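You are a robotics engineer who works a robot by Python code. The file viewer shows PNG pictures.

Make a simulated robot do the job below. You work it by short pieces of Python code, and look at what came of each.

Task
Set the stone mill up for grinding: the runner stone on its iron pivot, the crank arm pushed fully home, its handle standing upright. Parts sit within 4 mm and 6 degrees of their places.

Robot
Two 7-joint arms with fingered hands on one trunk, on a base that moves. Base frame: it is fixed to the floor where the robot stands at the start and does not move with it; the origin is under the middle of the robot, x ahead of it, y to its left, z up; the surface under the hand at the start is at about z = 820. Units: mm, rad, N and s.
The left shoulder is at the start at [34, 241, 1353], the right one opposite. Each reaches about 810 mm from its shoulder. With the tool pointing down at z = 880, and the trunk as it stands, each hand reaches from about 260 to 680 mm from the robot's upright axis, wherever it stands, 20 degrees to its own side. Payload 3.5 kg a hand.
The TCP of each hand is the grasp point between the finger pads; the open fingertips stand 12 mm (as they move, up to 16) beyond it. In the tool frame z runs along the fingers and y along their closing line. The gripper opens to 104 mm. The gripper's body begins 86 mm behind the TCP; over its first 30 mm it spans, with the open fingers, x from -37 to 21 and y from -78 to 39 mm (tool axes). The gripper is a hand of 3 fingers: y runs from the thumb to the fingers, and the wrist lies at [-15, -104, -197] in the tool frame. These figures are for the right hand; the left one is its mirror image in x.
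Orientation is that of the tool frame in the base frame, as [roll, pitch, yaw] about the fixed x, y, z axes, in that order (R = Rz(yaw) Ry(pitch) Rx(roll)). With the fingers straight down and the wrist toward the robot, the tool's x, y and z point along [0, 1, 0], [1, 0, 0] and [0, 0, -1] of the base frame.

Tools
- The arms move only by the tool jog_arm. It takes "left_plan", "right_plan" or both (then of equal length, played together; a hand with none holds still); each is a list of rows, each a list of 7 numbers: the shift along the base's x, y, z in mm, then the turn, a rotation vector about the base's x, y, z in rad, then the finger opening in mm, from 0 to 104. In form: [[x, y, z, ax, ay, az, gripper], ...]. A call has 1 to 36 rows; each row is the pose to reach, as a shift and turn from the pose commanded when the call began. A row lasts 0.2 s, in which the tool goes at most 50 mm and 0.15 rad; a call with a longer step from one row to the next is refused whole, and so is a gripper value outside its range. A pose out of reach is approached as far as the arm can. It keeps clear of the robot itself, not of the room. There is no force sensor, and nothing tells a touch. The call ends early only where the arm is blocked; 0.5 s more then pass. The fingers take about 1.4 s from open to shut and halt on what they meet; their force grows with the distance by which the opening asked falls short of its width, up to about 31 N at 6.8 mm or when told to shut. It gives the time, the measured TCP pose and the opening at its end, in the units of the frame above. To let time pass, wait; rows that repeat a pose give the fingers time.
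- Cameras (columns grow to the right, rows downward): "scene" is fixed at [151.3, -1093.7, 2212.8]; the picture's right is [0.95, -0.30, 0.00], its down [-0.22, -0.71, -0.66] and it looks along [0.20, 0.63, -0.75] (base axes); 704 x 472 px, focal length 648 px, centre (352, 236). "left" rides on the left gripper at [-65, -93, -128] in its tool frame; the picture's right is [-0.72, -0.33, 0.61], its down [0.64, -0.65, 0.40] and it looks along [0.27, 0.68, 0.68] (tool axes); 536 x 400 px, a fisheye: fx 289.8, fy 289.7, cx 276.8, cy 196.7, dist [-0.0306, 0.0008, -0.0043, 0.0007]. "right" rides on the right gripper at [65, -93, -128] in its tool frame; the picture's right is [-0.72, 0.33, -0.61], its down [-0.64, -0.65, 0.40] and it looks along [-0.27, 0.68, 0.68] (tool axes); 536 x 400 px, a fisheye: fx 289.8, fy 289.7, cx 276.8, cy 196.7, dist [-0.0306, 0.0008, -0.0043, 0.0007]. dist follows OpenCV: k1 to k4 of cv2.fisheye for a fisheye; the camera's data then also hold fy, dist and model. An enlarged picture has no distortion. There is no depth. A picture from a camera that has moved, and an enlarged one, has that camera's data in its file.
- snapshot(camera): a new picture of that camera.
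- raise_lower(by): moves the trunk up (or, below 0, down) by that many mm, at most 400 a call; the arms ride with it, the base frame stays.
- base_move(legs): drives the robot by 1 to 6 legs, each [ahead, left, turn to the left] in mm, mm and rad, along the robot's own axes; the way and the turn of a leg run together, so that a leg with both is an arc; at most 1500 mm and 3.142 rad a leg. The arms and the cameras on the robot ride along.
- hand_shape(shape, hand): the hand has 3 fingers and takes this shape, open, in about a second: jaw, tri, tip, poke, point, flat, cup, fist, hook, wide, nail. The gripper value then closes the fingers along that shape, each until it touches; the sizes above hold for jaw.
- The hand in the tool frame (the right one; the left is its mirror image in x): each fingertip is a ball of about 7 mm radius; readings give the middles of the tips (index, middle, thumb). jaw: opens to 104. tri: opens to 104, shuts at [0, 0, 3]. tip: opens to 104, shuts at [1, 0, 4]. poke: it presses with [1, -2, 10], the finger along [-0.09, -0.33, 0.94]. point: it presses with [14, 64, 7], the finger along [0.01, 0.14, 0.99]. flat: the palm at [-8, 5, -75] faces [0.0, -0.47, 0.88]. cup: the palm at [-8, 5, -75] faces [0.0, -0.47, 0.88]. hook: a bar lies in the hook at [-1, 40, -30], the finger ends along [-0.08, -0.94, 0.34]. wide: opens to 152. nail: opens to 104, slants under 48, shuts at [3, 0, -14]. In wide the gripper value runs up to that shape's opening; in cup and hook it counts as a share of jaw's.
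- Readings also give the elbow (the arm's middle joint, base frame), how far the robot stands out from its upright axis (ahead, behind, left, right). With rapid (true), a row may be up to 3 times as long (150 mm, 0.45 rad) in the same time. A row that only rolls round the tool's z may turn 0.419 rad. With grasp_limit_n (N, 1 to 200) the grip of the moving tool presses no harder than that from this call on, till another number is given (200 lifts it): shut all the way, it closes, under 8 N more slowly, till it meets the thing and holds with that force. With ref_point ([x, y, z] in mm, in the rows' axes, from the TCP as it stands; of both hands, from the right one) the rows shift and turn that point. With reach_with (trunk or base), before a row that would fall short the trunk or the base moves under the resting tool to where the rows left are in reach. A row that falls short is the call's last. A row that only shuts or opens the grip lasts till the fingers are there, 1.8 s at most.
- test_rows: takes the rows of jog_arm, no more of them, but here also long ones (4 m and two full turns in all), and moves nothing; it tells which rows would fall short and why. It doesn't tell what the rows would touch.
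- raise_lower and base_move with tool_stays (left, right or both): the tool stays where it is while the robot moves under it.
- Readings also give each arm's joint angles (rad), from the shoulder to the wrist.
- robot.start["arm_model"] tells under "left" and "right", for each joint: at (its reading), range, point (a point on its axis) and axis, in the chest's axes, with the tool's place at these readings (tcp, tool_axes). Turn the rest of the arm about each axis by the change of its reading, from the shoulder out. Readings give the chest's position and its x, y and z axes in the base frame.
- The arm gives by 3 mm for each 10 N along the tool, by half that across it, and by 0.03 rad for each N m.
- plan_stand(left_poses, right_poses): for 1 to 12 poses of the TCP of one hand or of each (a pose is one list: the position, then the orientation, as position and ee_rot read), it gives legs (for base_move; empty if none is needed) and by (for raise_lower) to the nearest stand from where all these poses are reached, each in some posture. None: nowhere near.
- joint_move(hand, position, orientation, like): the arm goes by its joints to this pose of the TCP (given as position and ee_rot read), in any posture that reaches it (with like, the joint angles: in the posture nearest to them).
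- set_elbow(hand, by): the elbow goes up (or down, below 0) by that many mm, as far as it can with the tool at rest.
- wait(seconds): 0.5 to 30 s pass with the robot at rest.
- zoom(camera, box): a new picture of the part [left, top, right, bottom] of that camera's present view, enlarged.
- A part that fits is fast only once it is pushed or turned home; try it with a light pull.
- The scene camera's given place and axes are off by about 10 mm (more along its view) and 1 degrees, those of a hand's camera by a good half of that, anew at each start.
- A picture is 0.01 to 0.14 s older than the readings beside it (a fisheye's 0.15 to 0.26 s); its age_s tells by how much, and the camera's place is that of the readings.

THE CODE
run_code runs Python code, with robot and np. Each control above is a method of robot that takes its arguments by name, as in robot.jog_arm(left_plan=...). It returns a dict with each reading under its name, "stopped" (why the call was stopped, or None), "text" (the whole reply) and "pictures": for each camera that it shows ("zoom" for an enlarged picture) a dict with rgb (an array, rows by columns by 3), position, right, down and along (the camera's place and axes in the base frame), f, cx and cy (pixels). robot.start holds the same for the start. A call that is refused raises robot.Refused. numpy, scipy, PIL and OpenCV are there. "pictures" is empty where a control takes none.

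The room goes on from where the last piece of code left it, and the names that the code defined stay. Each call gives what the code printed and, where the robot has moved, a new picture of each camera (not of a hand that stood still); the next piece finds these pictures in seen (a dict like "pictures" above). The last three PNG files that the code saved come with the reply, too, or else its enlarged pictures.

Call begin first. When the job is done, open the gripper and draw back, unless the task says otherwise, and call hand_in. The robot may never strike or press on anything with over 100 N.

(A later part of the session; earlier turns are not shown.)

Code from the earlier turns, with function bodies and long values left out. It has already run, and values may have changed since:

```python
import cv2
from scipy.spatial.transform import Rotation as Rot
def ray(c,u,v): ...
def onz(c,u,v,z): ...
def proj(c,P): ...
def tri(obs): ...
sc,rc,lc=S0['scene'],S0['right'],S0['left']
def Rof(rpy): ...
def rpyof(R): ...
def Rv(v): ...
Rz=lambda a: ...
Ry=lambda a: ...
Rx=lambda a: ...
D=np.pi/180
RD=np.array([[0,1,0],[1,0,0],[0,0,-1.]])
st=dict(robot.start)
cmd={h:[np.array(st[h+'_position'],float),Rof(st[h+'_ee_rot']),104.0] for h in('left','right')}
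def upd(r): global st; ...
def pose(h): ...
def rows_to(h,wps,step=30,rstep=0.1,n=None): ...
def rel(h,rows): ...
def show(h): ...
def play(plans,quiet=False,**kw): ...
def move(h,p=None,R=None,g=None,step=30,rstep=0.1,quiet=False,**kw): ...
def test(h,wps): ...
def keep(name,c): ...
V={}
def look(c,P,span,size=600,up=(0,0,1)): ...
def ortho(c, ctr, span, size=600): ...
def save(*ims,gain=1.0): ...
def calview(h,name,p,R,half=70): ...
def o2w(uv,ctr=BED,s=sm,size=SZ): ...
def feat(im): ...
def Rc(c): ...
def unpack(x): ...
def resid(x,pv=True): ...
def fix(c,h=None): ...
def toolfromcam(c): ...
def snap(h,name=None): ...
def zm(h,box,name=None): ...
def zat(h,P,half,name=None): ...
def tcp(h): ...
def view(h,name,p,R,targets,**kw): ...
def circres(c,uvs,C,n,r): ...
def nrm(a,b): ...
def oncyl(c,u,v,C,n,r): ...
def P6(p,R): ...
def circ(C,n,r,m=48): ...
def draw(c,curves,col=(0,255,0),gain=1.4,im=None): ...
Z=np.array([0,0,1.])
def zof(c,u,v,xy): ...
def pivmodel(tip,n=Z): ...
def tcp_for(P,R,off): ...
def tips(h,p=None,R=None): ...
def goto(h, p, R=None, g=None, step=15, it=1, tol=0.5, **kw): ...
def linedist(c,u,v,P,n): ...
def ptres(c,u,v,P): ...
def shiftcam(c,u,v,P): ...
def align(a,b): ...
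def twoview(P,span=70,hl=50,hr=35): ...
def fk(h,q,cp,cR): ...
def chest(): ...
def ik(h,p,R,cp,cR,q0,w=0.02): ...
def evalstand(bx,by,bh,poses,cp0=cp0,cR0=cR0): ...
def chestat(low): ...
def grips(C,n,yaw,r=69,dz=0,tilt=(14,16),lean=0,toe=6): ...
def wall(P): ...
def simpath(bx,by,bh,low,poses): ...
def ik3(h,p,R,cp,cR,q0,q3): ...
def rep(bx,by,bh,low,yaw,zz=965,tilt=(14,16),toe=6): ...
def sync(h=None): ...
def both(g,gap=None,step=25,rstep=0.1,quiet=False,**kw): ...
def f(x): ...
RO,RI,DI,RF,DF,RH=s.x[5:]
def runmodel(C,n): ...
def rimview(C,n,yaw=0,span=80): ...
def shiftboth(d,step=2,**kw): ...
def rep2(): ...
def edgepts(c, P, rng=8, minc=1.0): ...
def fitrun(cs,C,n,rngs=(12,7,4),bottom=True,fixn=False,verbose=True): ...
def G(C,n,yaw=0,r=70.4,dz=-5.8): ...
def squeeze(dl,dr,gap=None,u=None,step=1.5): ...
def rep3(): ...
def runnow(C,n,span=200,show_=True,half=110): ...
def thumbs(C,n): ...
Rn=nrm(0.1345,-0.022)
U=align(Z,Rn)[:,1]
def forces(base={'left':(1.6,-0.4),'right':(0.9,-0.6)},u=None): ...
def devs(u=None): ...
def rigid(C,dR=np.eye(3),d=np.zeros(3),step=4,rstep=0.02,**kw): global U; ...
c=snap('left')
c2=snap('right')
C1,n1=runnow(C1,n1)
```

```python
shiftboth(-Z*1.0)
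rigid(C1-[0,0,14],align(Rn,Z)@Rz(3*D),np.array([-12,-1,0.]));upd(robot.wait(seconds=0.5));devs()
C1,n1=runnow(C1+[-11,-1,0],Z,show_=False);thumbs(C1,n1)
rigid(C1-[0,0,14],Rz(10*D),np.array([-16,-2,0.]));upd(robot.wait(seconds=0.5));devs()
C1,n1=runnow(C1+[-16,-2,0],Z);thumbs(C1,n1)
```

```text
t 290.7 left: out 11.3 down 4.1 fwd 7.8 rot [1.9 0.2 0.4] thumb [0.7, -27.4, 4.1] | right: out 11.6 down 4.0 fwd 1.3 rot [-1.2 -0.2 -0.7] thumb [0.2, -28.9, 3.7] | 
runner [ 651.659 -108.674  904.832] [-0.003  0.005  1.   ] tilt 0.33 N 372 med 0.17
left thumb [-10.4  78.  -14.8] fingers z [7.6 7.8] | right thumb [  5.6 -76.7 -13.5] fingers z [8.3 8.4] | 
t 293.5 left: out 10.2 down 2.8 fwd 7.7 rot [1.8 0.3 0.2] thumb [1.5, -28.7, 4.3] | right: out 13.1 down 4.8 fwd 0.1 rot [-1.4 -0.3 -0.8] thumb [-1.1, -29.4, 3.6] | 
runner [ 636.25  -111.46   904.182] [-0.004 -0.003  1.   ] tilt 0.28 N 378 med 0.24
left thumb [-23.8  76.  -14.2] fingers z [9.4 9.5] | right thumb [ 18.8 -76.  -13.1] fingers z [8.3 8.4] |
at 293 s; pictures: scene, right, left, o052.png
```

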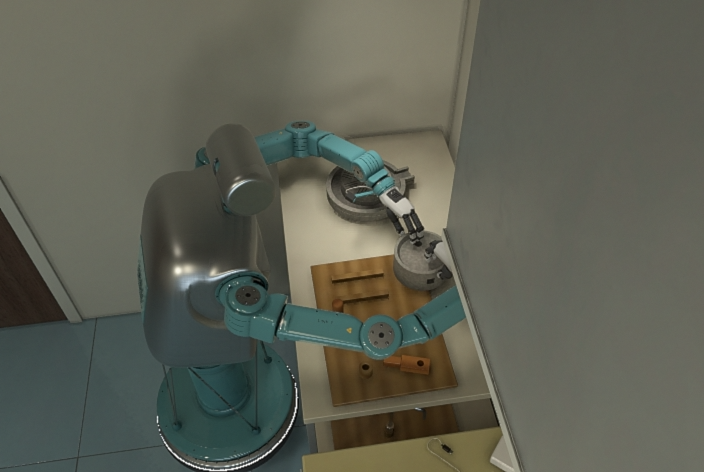

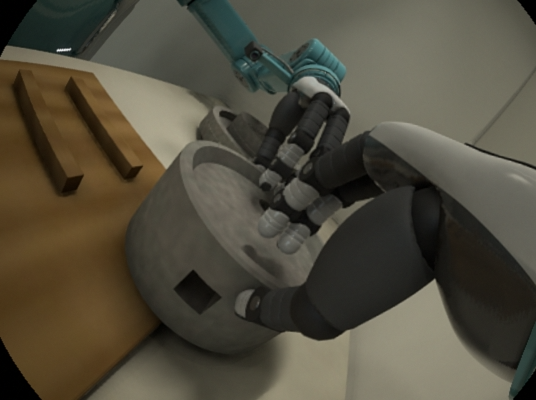

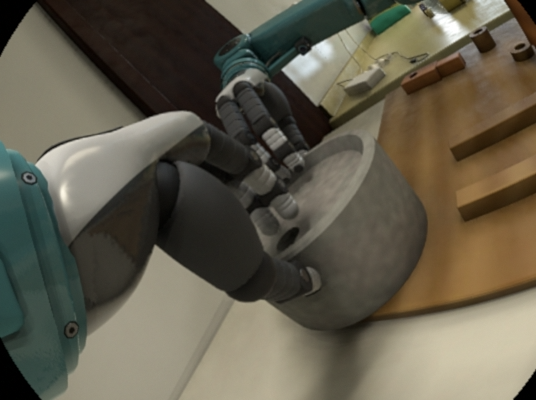

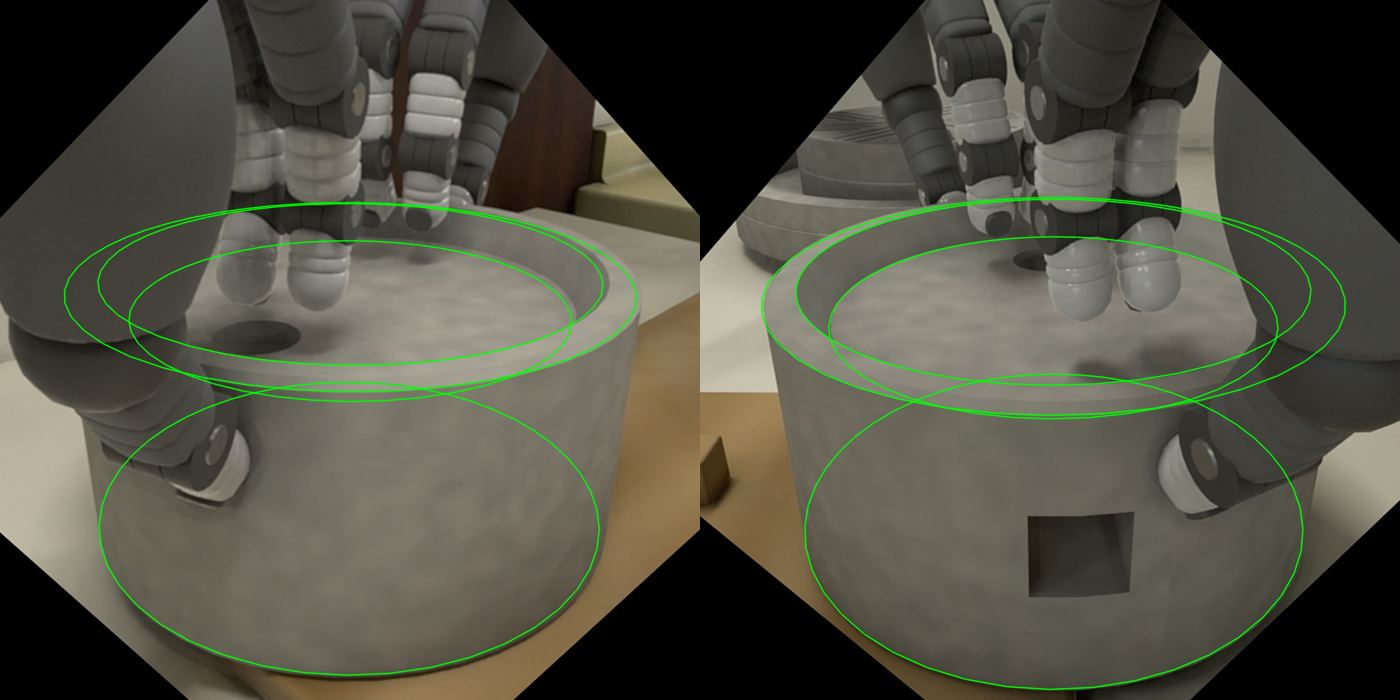

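```python
shiftboth(-Z*6,step=2);upd(robot.wait(seconds=0.5));devs()
squeeze(-14,-14,step=2);upd(robot.wait(seconds=0.5));devs()
squeeze(-16,-16,step=2);upd(robot.wait(seconds=0.5));devs()
s1=snap('scene')
a=cv2.resize(sc['rgb'][230:420,290:480],None,fx=3,fy=3,interpolation=cv2.INTER_CUBIC);b=cv2.resize(s1['rgb'][230:420,290:480],None,fx=3,fy=3,interpolation=cv2.INTER_CUBIC)
a0=cv2.resize(V['scene_before']['rgb'][230:420,290:480],None,fx=3,fy=3) if 'scene_before' in V else a
save(a,b,gain=1.3)
```

```text
t 295.0 left: out 11.2 down -0.4 fwd 7.6 rot [1.9 0.4 0.2] thumb [0.6, -27.4, 3.1] | right: out 13.2 down -0.8 fwd -1.3 rot [-1.6 -0.5 -0.8] thumb [-1.9, -27.9, 3.5] | 
t 297.4 left: out 5.4 down 3.6 fwd 5.2 rot [1.  0.3 0.3] thumb [0.5, -19.0, 2.6] | right: out 7.5 down 3.3 fwd -0.3 rot [-0.7 -0.2 -0.4] thumb [0.2, -18.9, 3.1] | 
t 300.1 left: out -1.6 down 1.0 fwd 0.9 rot [-0.   0.3 -0.1] thumb [0.4, -20.2, 3.4] | right: out -1.6 down -1.5 fwd -0.1 rot [ 0.  -0.3  0.1] thumb [0.9, -18.6, 2.9] |
at 300 s; pictures: scene, right, left, o053.png
```

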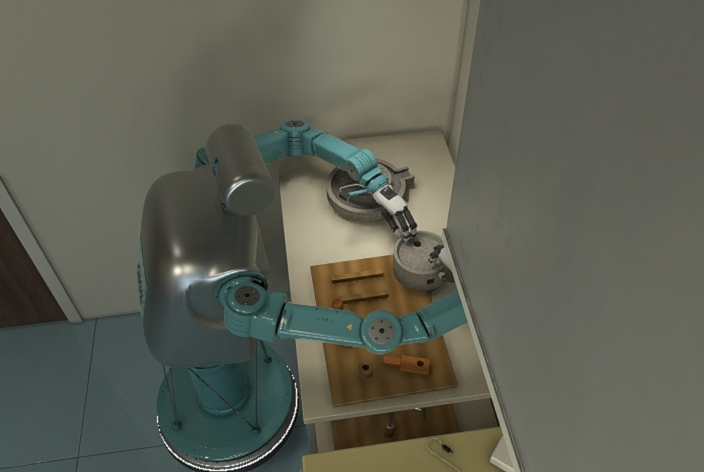

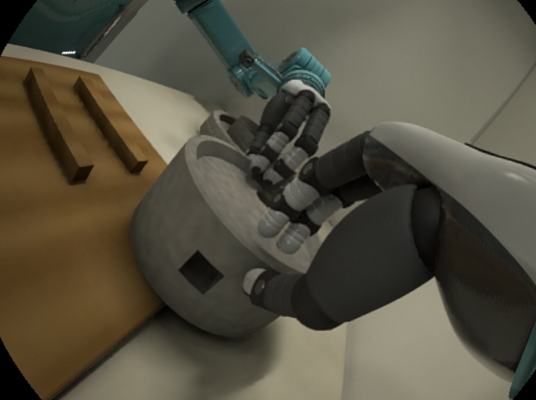

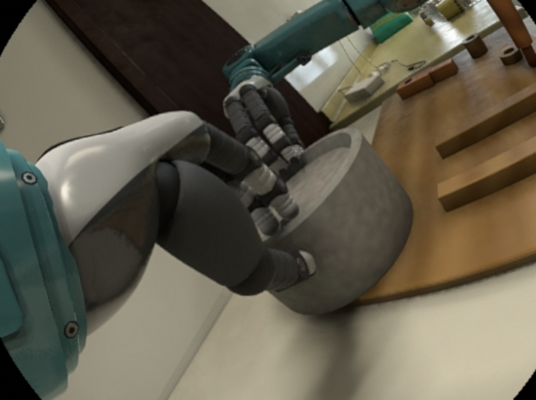

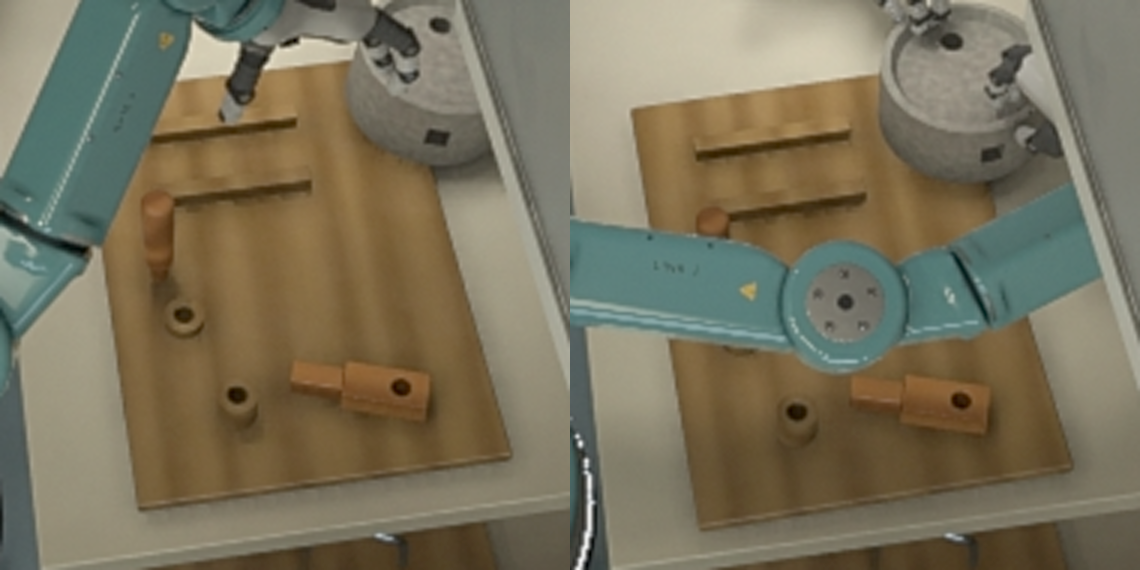

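```python
for a_,b_ in[((336,399),(333.3,406)),((460,382),(457,385.5)),((318,260),(311,266))]: print(onz(sc,*b_,833)-onz(sc,*a_,833))
both({h:(cmd[h][0],cmd[h][1]) for h in cmd},44,quiet=True)
shiftboth(Z*35,step=10)
g=grips(np.array([615,-110,965.]),Z,5,r=100,tilt=(20,25))
both(g,95,step=15,rstep=0.05)
upd(robot.wait(seconds=0.6))
C1,n1=runnow(np.array([645,-112,902.5]),Rn,show_=False)
P=C1-n1*25
l=look(zat('left',P,95),P,200,700);l2=look(zat('right',P,95),P,200,700)
C1,n1=fitrun([l,l2],C1,n1)
save(draw(l,runmodel(C1,n1)),draw(l2,runmodel(C1,n1)))
```

```text
[-10.979 -15.085   0.   ]
[-10.506  -6.365   0.   ]
[-23.944 -14.766   0.   ]
left pos [607.6  -8.3 964.3] err [ 1.316  2.081 -0.7  ] roterr [-0.019 -0.062  0.23 ] gap 94.9 q [1.761, 0.503, -1.108, 1.581, 1.796, -1.033, -0.37] elb [432.2, 361.9, 1005.9]
right pos [ 622.3 -208.6  964.8] err [-1.416  1.019 -0.2  ] roterr [ 0.071 -0.058  0.221] gap 96.0 q [1.716, 0.829, -1.018, 1.239, 2.302, -1.459, -1.086] elb [379.2, -448.5, 1004.2]
runner [ 642.717 -112.466  903.649] [ 0.093 -0.014  0.996] tilt 5.38 N 281 med 0.34
runner [ 641.793 -112.67   904.177] [ 0.066 -0.019  0.998] tilt 3.93 N 298 med 0.29
at 304 s; pictures: scene, right, left, o054.png
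```

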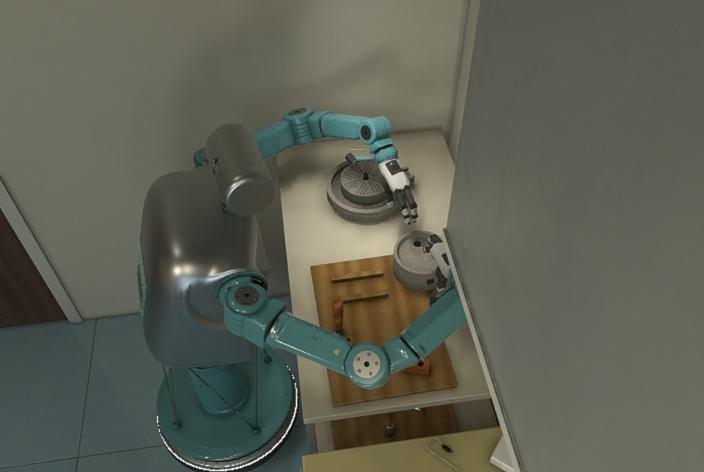

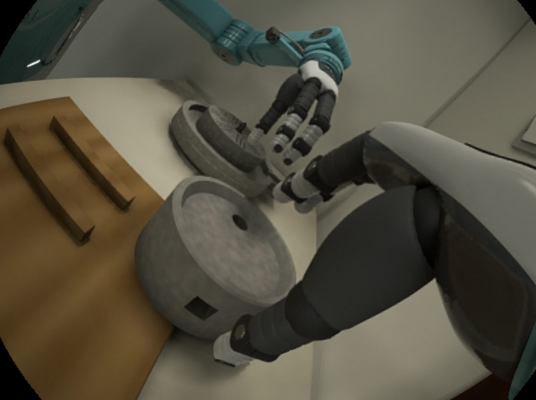

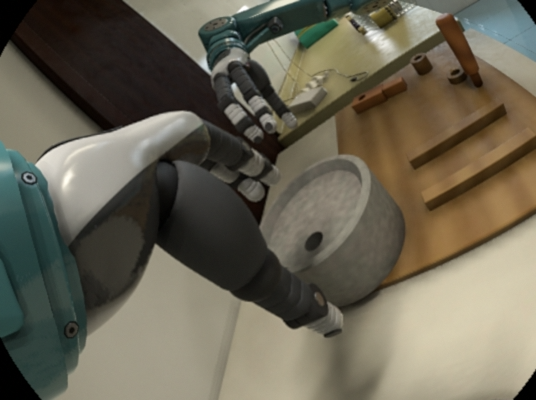

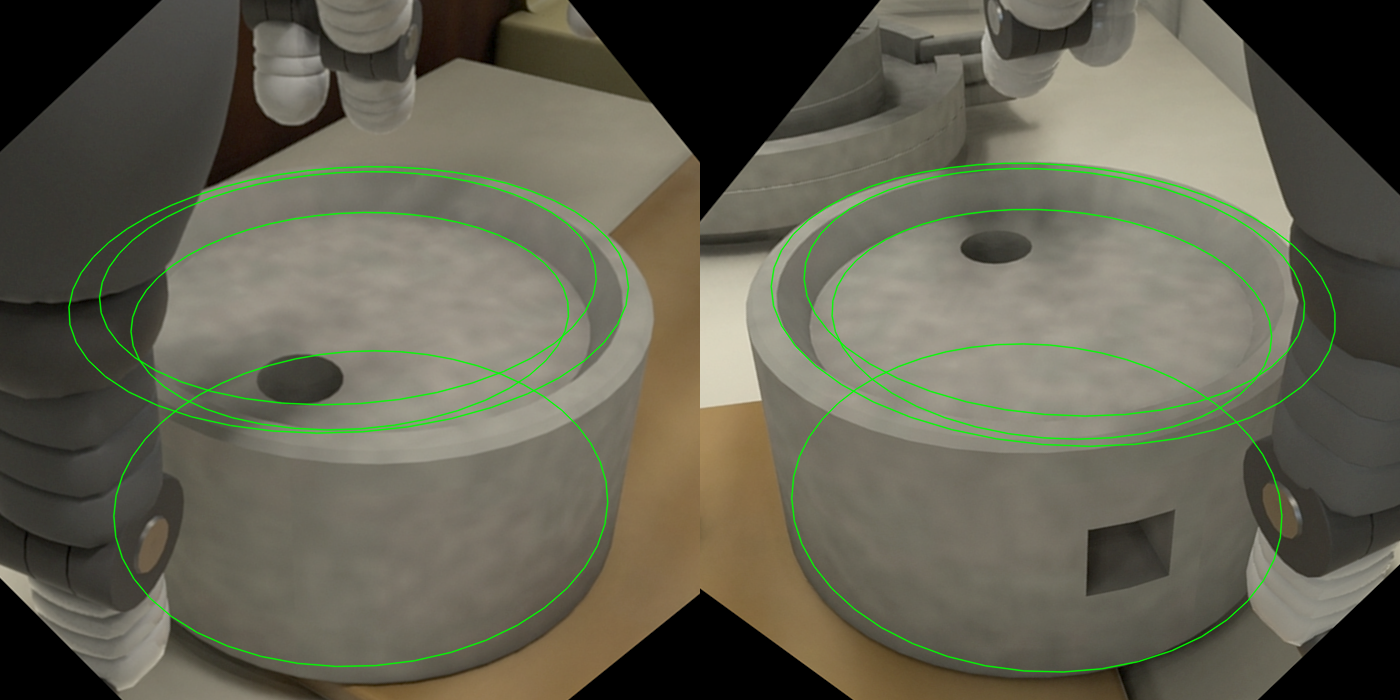

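```python
RC,Rn=fitrun([l,l2],np.array([636,-111.,904.3]),Z);RC,Rn=fitrun([l,l2],RC,Rn)
save(draw(l,runmodel(RC,Rn)),draw(l2,runmodel(RC,Rn)))
sk=[oncyl(l2,u,v,RC,Rn,RO) for u,v in[(389,531),(475,509),(469,574),(387,596)]]
for p in sk: print(p,(p-RC)@Rn,np.arctan2(*(p-RC)[1::-1])/D)
for c,uvs in((l,[(257,379),(343,378),(300,354),(300,403)]),(l2,[(261,247),(332,247),(296,231),(296,263)])):
    Q=np.array([onz(c,*uv,RC[2]-DF) for uv in uvs]);m=Q.mean(0);print(m,np.linalg.norm(Q[0]-Q[1]),np.linalg.norm(Q[2]-Q[3]),np.hypot(*(m-RC)[:2]),np.arctan2(*(m-RC)[1::-1])/D)
FH,e=tri([(l,300,378.5),(l2,296.5,247)]);print(FH,e)
```

```text
runner [ 634.198 -110.766  903.996] [-0.008 -0.     1.   ] tilt 0.48 N 455 med 0.23
runner [ 634.193 -110.756  904.016] [-0.008 -0.     1.   ] tilt 0.48 N 456 med 0.24
[ 623.152 -184.688  879.304] -24.610564489114473 -98.49419495385828
[ 644.361 -184.872  879.374] -24.718232620024605 -82.18868973686284
[ 644.352 -184.894  858.36 ] -45.731329022812815 -82.19780964920669
[ 623.141 -184.657  858.419] -45.49490708948663 -98.50568586843868
[635.525 -75.172 894.182] 21.545972546646947 21.006749944682404 35.608988800765175 87.85738565687308
[636.578 -74.78  894.182] 21.664921819508823 20.93352682148002 36.05490591897129 86.20801210034053
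[636.073 -75.37  894.138] [0.5, 0.5]
at 304 s; pictures: o055.png
```

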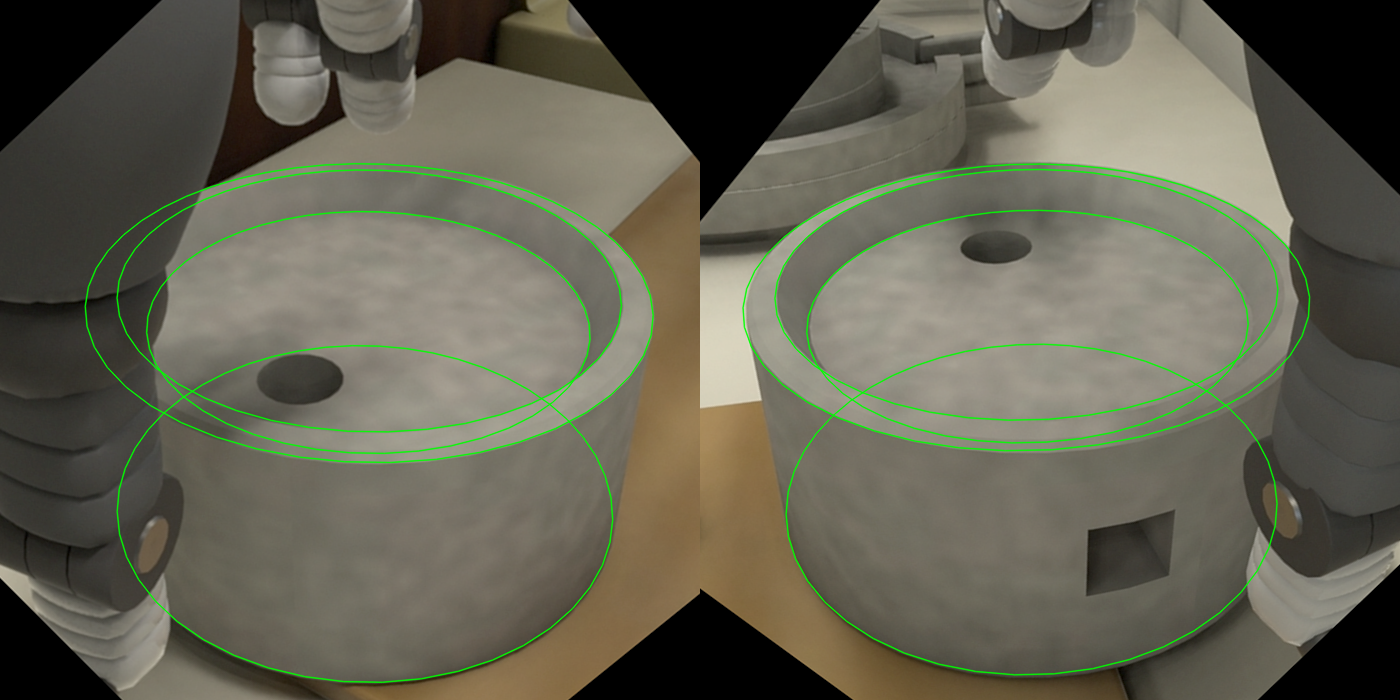

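```python
Rn=Z.copy();RC=np.array([634.2,-110.8,904.0])
upd(robot.hand_shape(shape='tip',hand='left'));cmd['left'][2]=104
def handR(h,yaw,tilt,toe=0):
    return Rz(yaw*D)@Rz(((-90+toe) if h=='left' else (90-toe))*D)@RD@Rx(-tilt*D)
YL=-2.0
uL=Rz(YL*D)@np.array([0,1,0.]);RL=handR('left',YL,10)
FH=np.array([635.8,-75.2,894.1])
move('left',g=37);upd(robot.wait(seconds=0.5));print(st['left_fingertips'])
idx=np.array([-0.5,25.3,3.5])
pL=FH+[0,0,-10]-RL@idx
move('left',pL+[0,0,50],RL,step=15,rstep=0.05)
goto('left',pL+[0,0,23],step=6)
T=tips('left');print(T,FH)
c=zat('left',FH+[0,10,8],45);c2=zat('right',FH+[0,10,8],45)
m=[circ(FH,Z,10.7)]+[t[None] for t in T]
save(draw(look(c,FH+[0,10,8],80),m),draw(look(c2,FH+[0,10,8],80),m))
```

```text
left pos [607.6  -8.5 964.1] err [ 1.316  1.881 -0.9  ] roterr [ 0.105 -0.096  0.23 ] gap 34.6 q [1.761, 0.503, -1.108, 1.581, 1.794, -1.033, -0.368] elb [434.9, 363.9, 1008.9]
[[-0.4, 25.1, 4.1], [8.5, -4.1, -47.5], [0.0, -26.9, 3.3]]
left pos [638.4 -46.7 932.3] err [ 1.21   3.01  -0.854] roterr [ 0.172  0.108 -0.12 ] gap 35.1 q [1.833, 0.169, -1.15, 1.054, 1.874, -1.297, -0.759] elb [460.7, 265.3, 1024.1]
left at [637.915 -50.294 905.531] err [ 0.724 -0.585 -0.623] rot [ 0.062 -0.024 -0.055] read [637.1, -49.5, 906.3] gap 35.1
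[[636.603 -75.695 905.824]
 [646.831 -38.371 951.614]
 [638.847 -24.384 897.638]] [635.8 -75.2 894.1]
at 313 s; pictures: scene, left, o056.png
```

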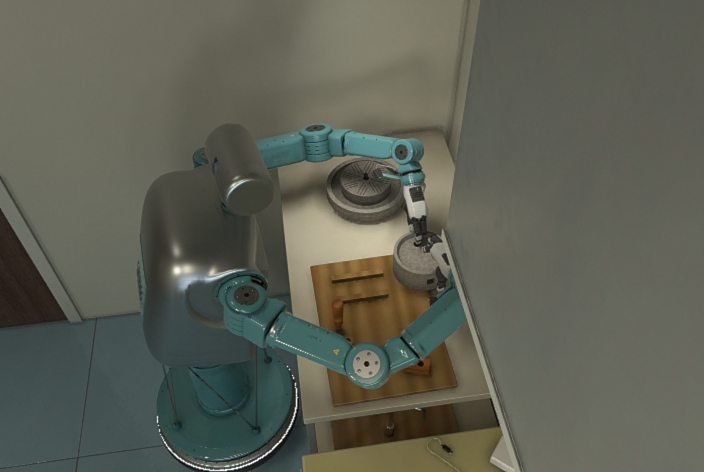

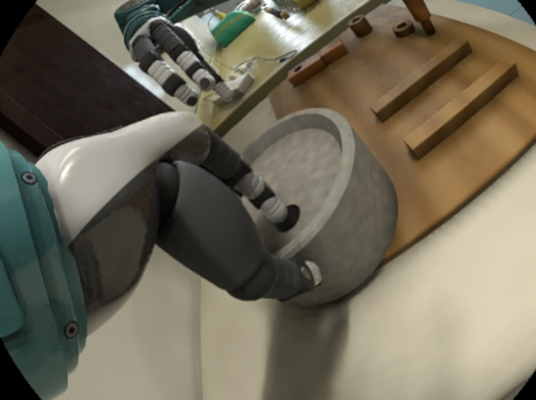

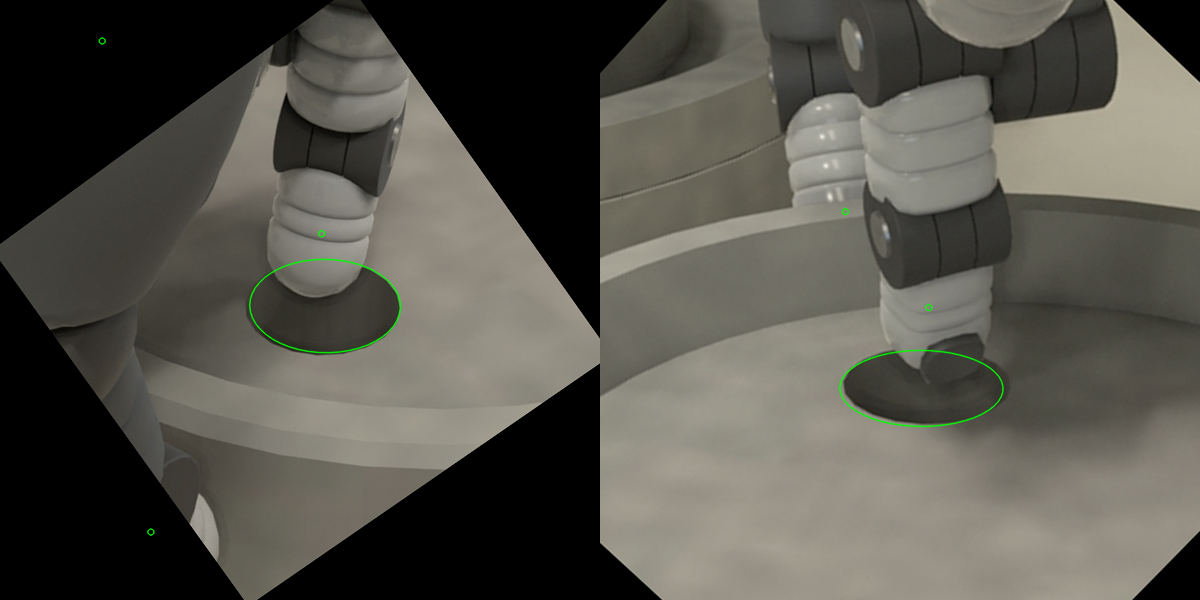

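```python
def dev(h):
    p,R=tcp(h);p=(p+pose(h)[0])/2
    print(h,'dev',np.round(p-cmd[h][0],1),'rot',np.round(Rot.from_matrix(R@cmd[h][1].T).as_rotvec()/D,1),'gap',st[h+'_finger_gap'],st[h+'_fingertips'],'world',np.round(tips(h,p,R)-RC,1).tolist());return p-cmd[h][0]
d0=dev('left')
move('left',cmd['left'][0]+[-0.7,0.5,0],quiet=True)
for dz in(8,5,4,3):
    move('left',cmd['left'][0]-[0,0,dz],step=2,quiet=True);upd(robot.wait(seconds=0.5));d=dev('left')
    if d[2]-d0[2]>2.2: print('touch');break
T=tips('left')
c=zat('left',FH+[0,10,8],45);c2=zat('right',FH+[0,10,8],45)
m=[circ(FH,Z,10.7)]+[t[None] for t in T]
save(draw(look(c,FH+[0,10,8],80),m),draw(look(c2,FH+[0,10,8],80),m))
```

```text
left dev [ 0.8  0.9 -0.9] rot [ 0.1 -0.  -0.1] gap 35.1 [[-0.4, 25.1, 4.1], [8.5, -4.1, -47.5], [0.0, -26.9, 3.3]] world [[2.0, 35.5, 2.2], [12.2, 72.8, 48.0], [4.2, 86.8, -6.0]]
left dev [ 1.2  0.9 -0.6] rot [ 0.1 -0.  -0.1] gap 35.1 [[-0.4, 25.1, 4.1], [8.5, -4.1, -47.5], [0.0, -26.9, 3.3]] world [[1.7, 36.0, -5.6], [12.0, 73.3, 40.2], [4.0, 87.3, -13.7]]
left dev [ 0.5  0.7 -1.6] rot [0.2 0.  0.1] gap 35.1 [[-0.4, 25.1, 4.1], [8.5, -4.1, -47.5], [0.0, -26.9, 3.3]] world [[1.0, 35.8, -11.5], [11.2, 73.0, 34.3], [3.2, 87.1, -19.7]]
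left dev [ 0.1  0.3 -1.6] rot [0.1 0.  0. ] gap 35.1 [[-0.4, 25.1, 4.1], [8.5, -4.1, -47.5], [0.0, -26.9, 3.3]] world [[0.6, 35.4, -15.5], [10.8, 72.7, 30.3], [2.8, 86.7, -23.7]]
left dev [ 0.6  1.3 -0.4] rot [ 0.  0. -0.] gap 35.1 [[-0.4, 25.1, 4.1], [8.5, -4.1, -47.5], [0.0, -26.9, 3.3]] world [[1.2, 36.4, -17.3], [11.4, 73.7, 28.4], [3.4, 87.7, -25.5]]
at 318 s; pictures: scene, left, o057.png
```

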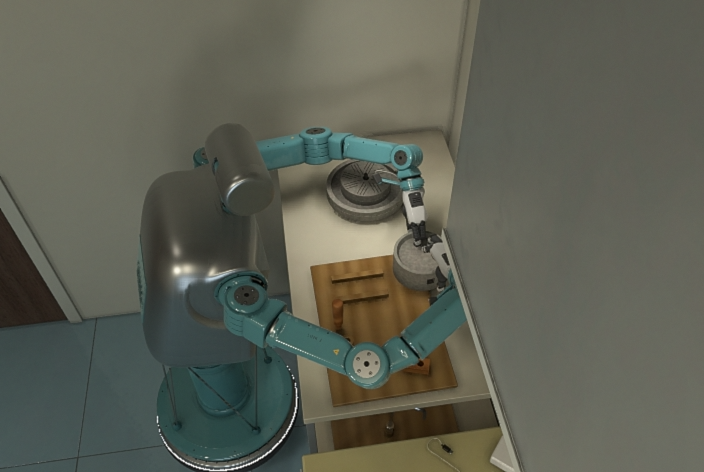

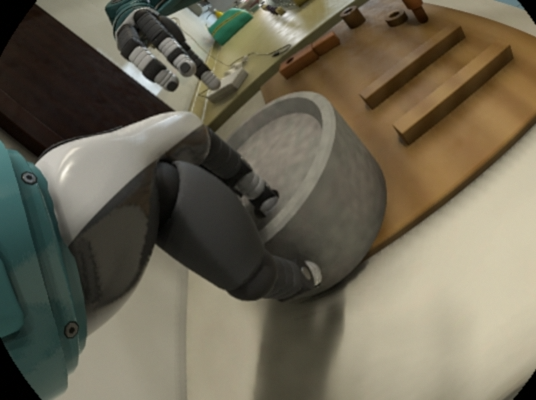

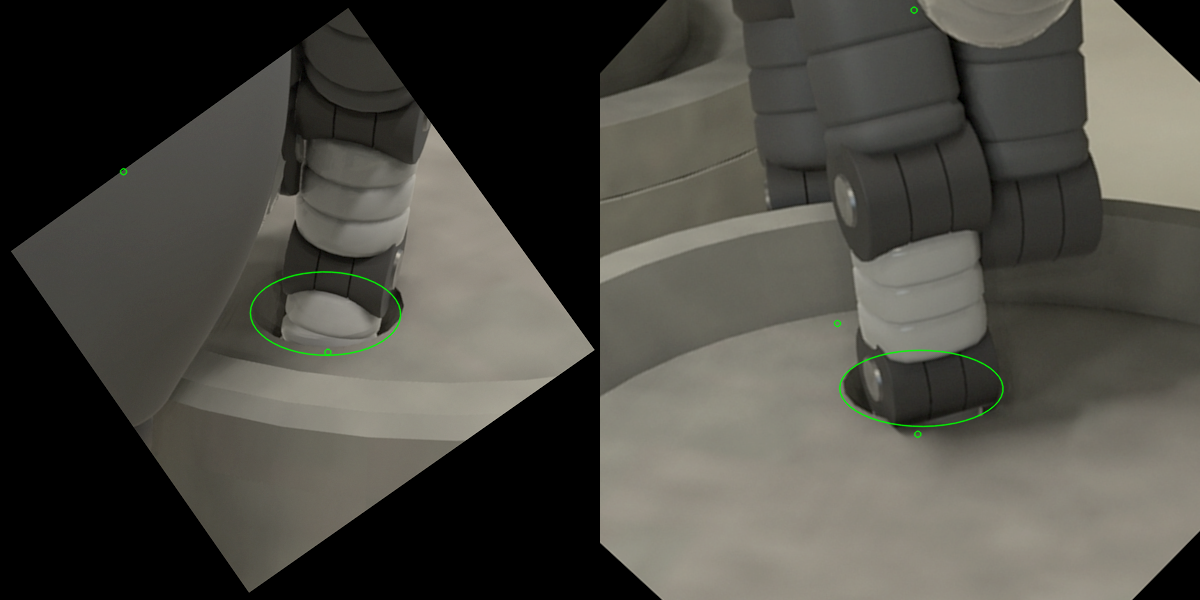

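```python
YR=-0.5;uR=-(Rz(YR*D)@np.array([0,1,0.]));RR=handR('right',YR,50)
thm=np.array([0,-22.5,3.0])
def pR(r,z): return RC+uR*r+Z*z-RR@thm
test('right',[(pR(84,20),RR),(pR(84,-34),RR),(pR(68,-34),RR)])
move('right',pR(88,30),RR,30,step=15,rstep=0.06)
move('right',pR(85,-5),step=8)
goto('right',pR(84,-34),step=5)
dev('right')
def sockview(span=70):
    P=RC+uR*75+Z*-30;c=zat('right',P,60);T=tips('right')
    return draw(look(c,P,span),[t[None] for t in T]+[np.array(sk+[sk[0]])])
save(sockview())
```

```text
every row is in reach
right fingertips at the last pose, as now bent (base frame): [[625.0, -131.0, 924.0], [642.0, -130.0, 928.0], [633.0, -200.0, 845.0]]
right pos [ 634.2 -187.   952.7] err [ 0.662 -0.367 -0.464] roterr [-0.063 -0.114 -0.336] gap 31.1 q [1.431, 0.775, -0.824, 1.157, 2.567, -1.37, -1.321] elb [371.0, -439.3, 947.0]
right pos [ 633.2 -184.   917.6] err [-0.364 -0.367 -0.564] roterr [-0.178 -0.17  -0.107] gap 31.2 q [1.332, 0.726, -0.724, 1.14, 2.482, -1.403, -1.349] elb [369.9, -429.4, 922.4]
right at [ 634.071 -182.984  888.974] err [ 0.497 -0.352 -0.19 ] rot [-0.165 -0.125  0.12 ] read [633.4, -183.1, 891.2] gap 31.2
right dev [-1.  -0.2 -0.8] rot [-0.2 -0.1  0.1] gap 31.2 [[8.8, 21.9, 3.8], [-9.5, 22.4, 2.9], [0.1, -23.3, 3.0]] world [[-9.2, -55.2, 0.4], [9.1, -55.6, 1.4], [-0.6, -85.0, -33.7]]
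at 325 s; pictures: scene, right, o058.png
```

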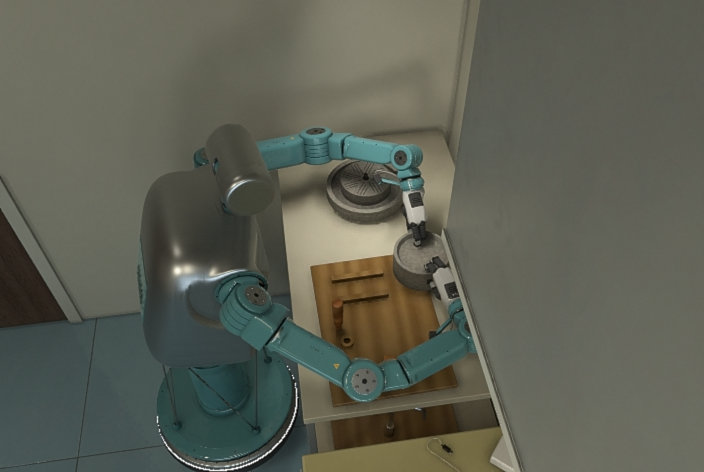

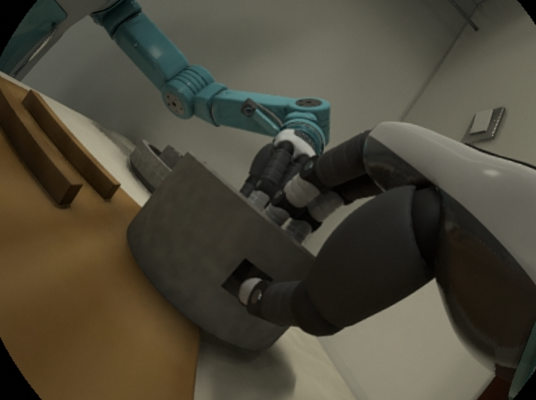

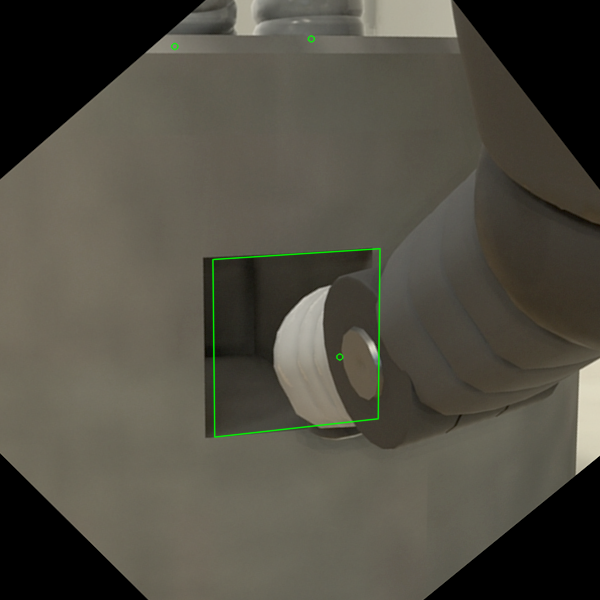

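```python
show('right')
r=upd(robot.set_elbow(hand='right',by=30));show('right')
d0=dev('right')
move('right',cmd['right'][0]+[0,0,0.3]-uR*9,step=3,quiet=True);upd(robot.wait(seconds=0.5));d=dev('right')
for i in range(3):
    move('right',cmd['right'][0]-uR*3,step=1.5,quiet=True);upd(robot.wait(seconds=0.5));d=dev('right')
    if (d-d0)@uR>1.8: print('touch');break
save(sockview())
```

```text
right pos [ 633.4 -183.1  891.2] err [-1.346 -0.264  0.303] roterr [-0.177 -0.17   0.007] gap 31.2 q [1.292, 0.707, -0.717, 1.101, 2.468, -1.421, -1.407] elb [371.3, -423.0, 912.0]
right pos [ 633.6 -183.1  891. ] err [-1.146 -0.264  0.103] roterr [-0.178 -0.17  -0.107] gap 31.2 q [1.429, 0.791, -1.044, 1.1, 2.716, -1.344, -1.532] elb [370.3, -436.4, 939.9]
right dev [-0.9 -0.2 -1. ] rot [-0.1 -0.1  0.1] gap 31.2 [[8.8, 21.9, 3.8], [-9.5, 22.4, 2.9], [0.1, -23.3, 3.0]] world [[-9.0, -55.2, 0.1], [9.3, -55.7, 1.1], [-0.5, -85.0, -33.9]]
right dev [-1.8 -0.3 -0.4] rot [-0.2 -0.2  0.1] gap 31.2 [[8.8, 21.9, 3.8], [-9.5, 22.4, 2.9], [0.1, -23.3, 3.0]] world [[-10.0, -46.2, 1.0], [8.3, -46.7, 2.0], [-1.3, -76.1, -33.0]]
right dev [-0.4 -0.1  0.3] rot [-0.1 -0.2  0.1] gap 31.2 [[8.8, 21.9, 3.8], [-9.5, 22.4, 2.9], [0.1, -23.3, 3.0]] world [[-8.5, -43.1, 1.8], [9.8, -43.6, 2.8], [0.1, -72.9, -32.3]]
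right dev [-1.6 -1.2 -0.3] rot [-0.2 -0.1  0.1] gap 31.2 [[8.8, 21.9, 3.8], [-9.5, 22.4, 2.9], [0.1, -23.3, 3.0]] world [[-9.6, -41.1, 1.2], [8.7, -41.6, 2.2], [-1.0, -71.0, -32.8]]
right dev [-1.  -0.8 -0.2] rot [-0.2 -0.1  0.2] gap 31.1 [[8.8, 21.9, 3.8], [-9.5, 22.4, 2.9], [0.1, -23.3, 3.0]] world [[-9.0, -37.7, 1.2], [9.3, -38.2, 2.2], [-0.4, -67.6, -32.8]]
at 331 s; pictures: scene, right, o059.png
```

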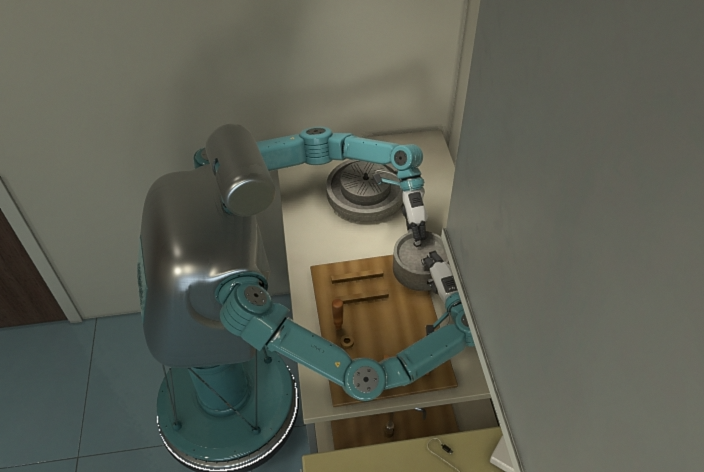

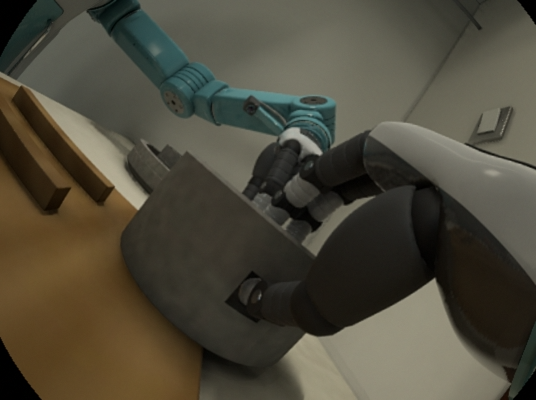

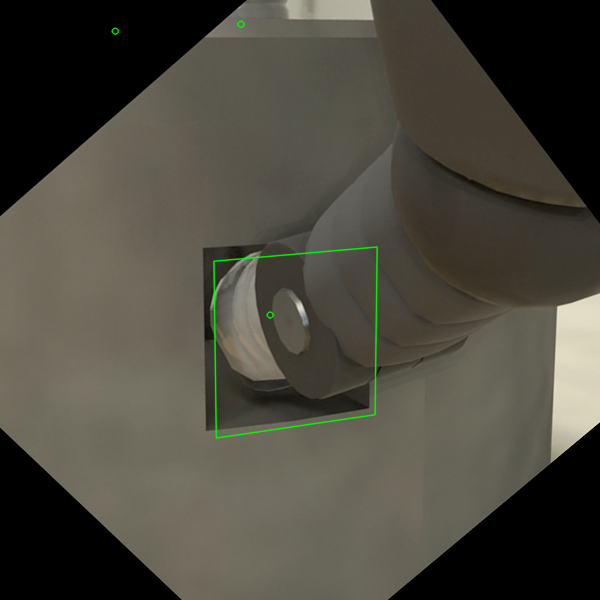

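```python
move('right',cmd['right'][0]-uR*2.5-Z*0.8,step=1.5,quiet=True);upd(robot.wait(seconds=0.5));d=dev('right')
move('left',cmd['left'][0]-uL*0.8,g=32,quiet=True);upd(robot.wait(seconds=0.5));dev('left')
move('left',cmd['left'][0]-Z*2,quiet=True);upd(robot.wait(seconds=0.5));dev('left')
move('left',g=0,quiet=True,grasp_limit_n=200)
for i in range(3): upd(robot.wait(seconds=1));dev('left')
dev('right')
def holeview():
    T=tips('left');c=zat('left',FH+[0,25,0],55)
    return draw(look(c,FH+[0,25,0],90),[t[None] for t in T])
save(holeview(),sockview())
```

```text
right dev [-0.4 -1.7  0. ] rot [-0.2 -0.2  0.1] gap 31.2 [[8.8, 21.9, 3.8], [-9.5, 22.4, 2.9], [0.1, -23.3, 3.0]] world [[-8.4, -36.1, 0.7], [9.9, -36.6, 1.7], [0.2, -66.0, -33.3]]
left dev [ 0.7  2.1 -0.6] rot [ 0.1  0.  -0. ] gap 33.0 [[0.2, 23.3, 4.4], [9.0, -4.2, -47.0], [-0.1, -24.0, 3.2]] world [[1.8, 38.1, -18.1], [11.9, 73.7, 27.7], [3.2, 84.9, -25.1]]
left dev [ 0.3  1.8 -0.9] rot [ 0.  -0.1 -0. ] gap 33.1 [[0.2, 23.3, 4.4], [9.0, -4.2, -47.0], [-0.1, -24.0, 3.2]] world [[1.5, 37.8, -20.4], [11.5, 73.4, 25.4], [2.8, 84.5, -27.4]]
left dev [ 0.5  2.1 -2.1] rot [ 0.4  0.  -0.1] gap 19.3 [[0.2, 17.6, 4.0], [7.6, -3.6, -58.0], [0.3, -18.1, 2.9]] world [[1.9, 43.7, -22.3], [10.4, 74.7, 35.3], [3.2, 79.1, -27.2]]
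left dev [ 0.5  2.1 -2.1] rot [ 0.4  0.  -0.1] gap 19.3 [[0.2, 17.6, 4.0], [7.6, -3.6, -58.0], [0.3, -18.1, 2.9]] world [[1.9, 43.7, -22.3], [10.4, 74.7, 35.3], [3.2, 79.1, -27.2]]
left dev [ 0.5  2.1 -2.1] rot [ 0.4  0.  -0.1] gap 19.3 [[0.2, 17.6, 4.0], [7.6, -3.6, -58.0], [0.3, -18.1, 2.9]] world [[1.9, 43.7, -22.3], [10.4, 74.7, 35.3], [3.2, 79.1, -27.2]]
right dev [-0.9 -1.3 -0.3] rot [-0.2 -0.2  0.1] gap 31.1 [[8.8, 21.9, 3.8], [-9.5, 22.4, 2.9], [0.1, -23.3, 3.0]] world [[-8.9, -35.7, 0.3], [9.4, -36.2, 1.3], [-0.3, -65.6, -33.7]]
at 338 s; pictures: scene, left, o060.png
```

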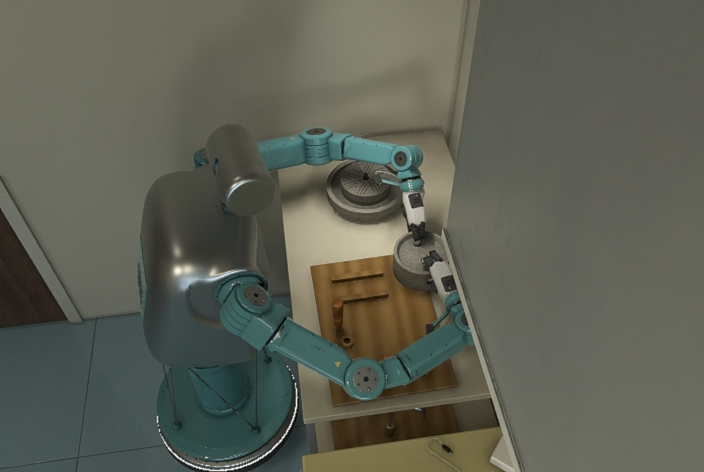

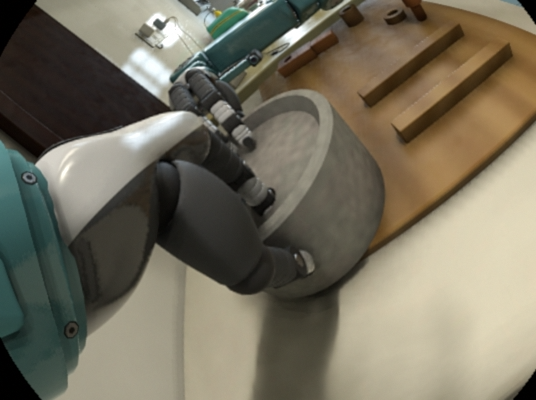

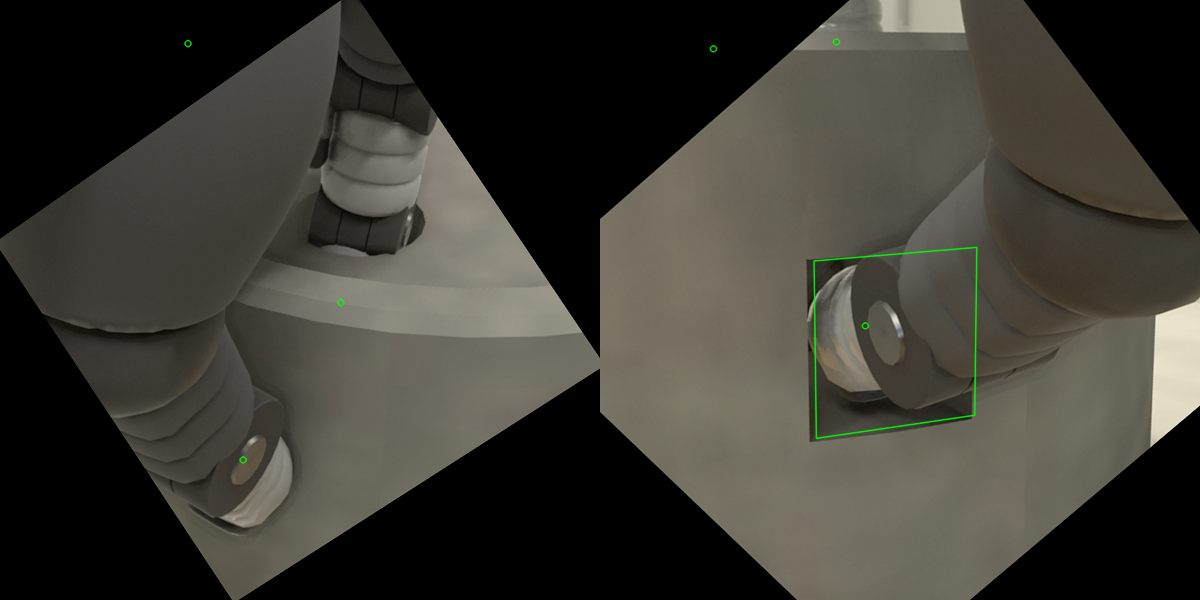

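```python
U=np.array([0,1,0.])
def state(C,n,show_=False,half=115):
    P=C-n*25
    l=look(zat('left',P,half),P,200,700);l2=look(zat('right',P,half),P,200,700)
    C,n=fitrun([l,l2],C,n)
    o=''
    for h in('left','right'):
        p,R=tcp(h);p=(p+pose(h)[0])/2;T=(tips(h,p,R)-C)@align(Z,n)
        o+=f"{h} dev {np.round(p-cmd[h][0],1)} gap {st[h+'_finger_gap']} thumbY {st[h+'_fingertips'][2][1]} (r,z) idx {np.hypot(*T[0,:2]):.1f},{T[0,2]:.1f} th {np.hypot(*T[2,:2]):.1f},{T[2,2]:.1f} | "
    print('  t',st['time'],o)
    if show_: save(draw(l,runmodel(C,n)),draw(l2,runmodel(C,n)))
    return C,n
C1,n1=state(RC,Z)
for i in range(5):
    shiftboth(Z*4,step=2);upd(robot.wait(seconds=0.5))
    C1,n1=state(C1+Z*(2 if i>2 else 0),n1,show_=(i==4))
save(holeview(),sockview())
```

```text
runner [ 633.822 -111.728  902.372] [0.01  0.002 1.   ] tilt 0.57 N 330 med 0.23
  t 338.5 left dev [ 0.5  2.1 -2.1] gap 19.3 thumbY -18.1 (r,z) idx 44.8,-20.5 th 80.1,-25.4 | right dev [-0.9 -1.3 -0.3] gap 31.1 thumbY -23.3 (r,z) idx 35.8,1.8 th 64.6,-32.2 | 
runner [ 634.94  -112.347  902.46 ] [0.009 0.003 1.   ] tilt 0.53 N 267 med 0.33
  t 339.8 left dev [ 0.4  1.2 -4.6] gap 18.9 thumbY -19.4 (r,z) idx 45.2,-18.9 th 81.0,-24.8 | right dev [-0.9 -0.4 -0.7] gap 30.5 thumbY -25.3 (r,z) idx 34.7,5.3 th 64.6,-30.0 | 
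runner [ 636.117 -111.541  903.913] [ 0.012 -0.003  1.   ] tilt 0.73 N 347 med 0.19
  t 341.2 left dev [ 2.2  0.7 -8.6] gap 18.6 thumbY -19.4 (r,z) idx 43.8,-20.7 th 79.6,-26.8 | right dev [ 0.6 -1.4 -2.7] gap 30.6 thumbY -26.1 (r,z) idx 36.3,6.2 th 65.7,-30.7 | 
runner [ 636.277 -113.175  904.189] [0.002 0.009 1.   ] tilt 0.55 N 241 med 0.21
  t 342.6 left dev [ 1.9  0.7 -6.9] gap 17.8 thumbY -19.4 (r,z) idx 45.6,-14.7 th 81.5,-20.3 | right dev [ 0.7 -1.8 -4.9] gap 30.3 thumbY -24.1 (r,z) idx 35.3,7.4 th 64.6,-27.0 | 
runner [ 636.302 -113.103  905.973] [0.019 0.007 1.   ] tilt 1.15 N 112 med 0.24
  t 343.9 left dev [ 2.4  2.  -2.9] gap 17.8 thumbY -19.4 (r,z) idx 46.8,-8.6 th 82.6,-14.3 | right dev [ 0.6 -0.2 -4. ] gap 30.4 thumbY -21.4 (r,z) idx 33.9,10.4 th 60.7,-22.4 | 
runner [ 636.555 -114.715  908.003] [0.009 0.031 0.999] tilt 1.85 N 133 med 0.31
  t 345.3 left dev [ 3.   1.3 -5.1] gap 17.7 thumbY -19.6 (r,z) idx 48.0,-7.7 th 84.2,-12.0 | right dev [ 1.   0.5 -4.2] gap 29.3 thumbY -24.0 (r,z) idx 31.9,11.5 th 59.9,-23.7 |
at 345 s; pictures: scene, right, left, o061.png, o062.png
```

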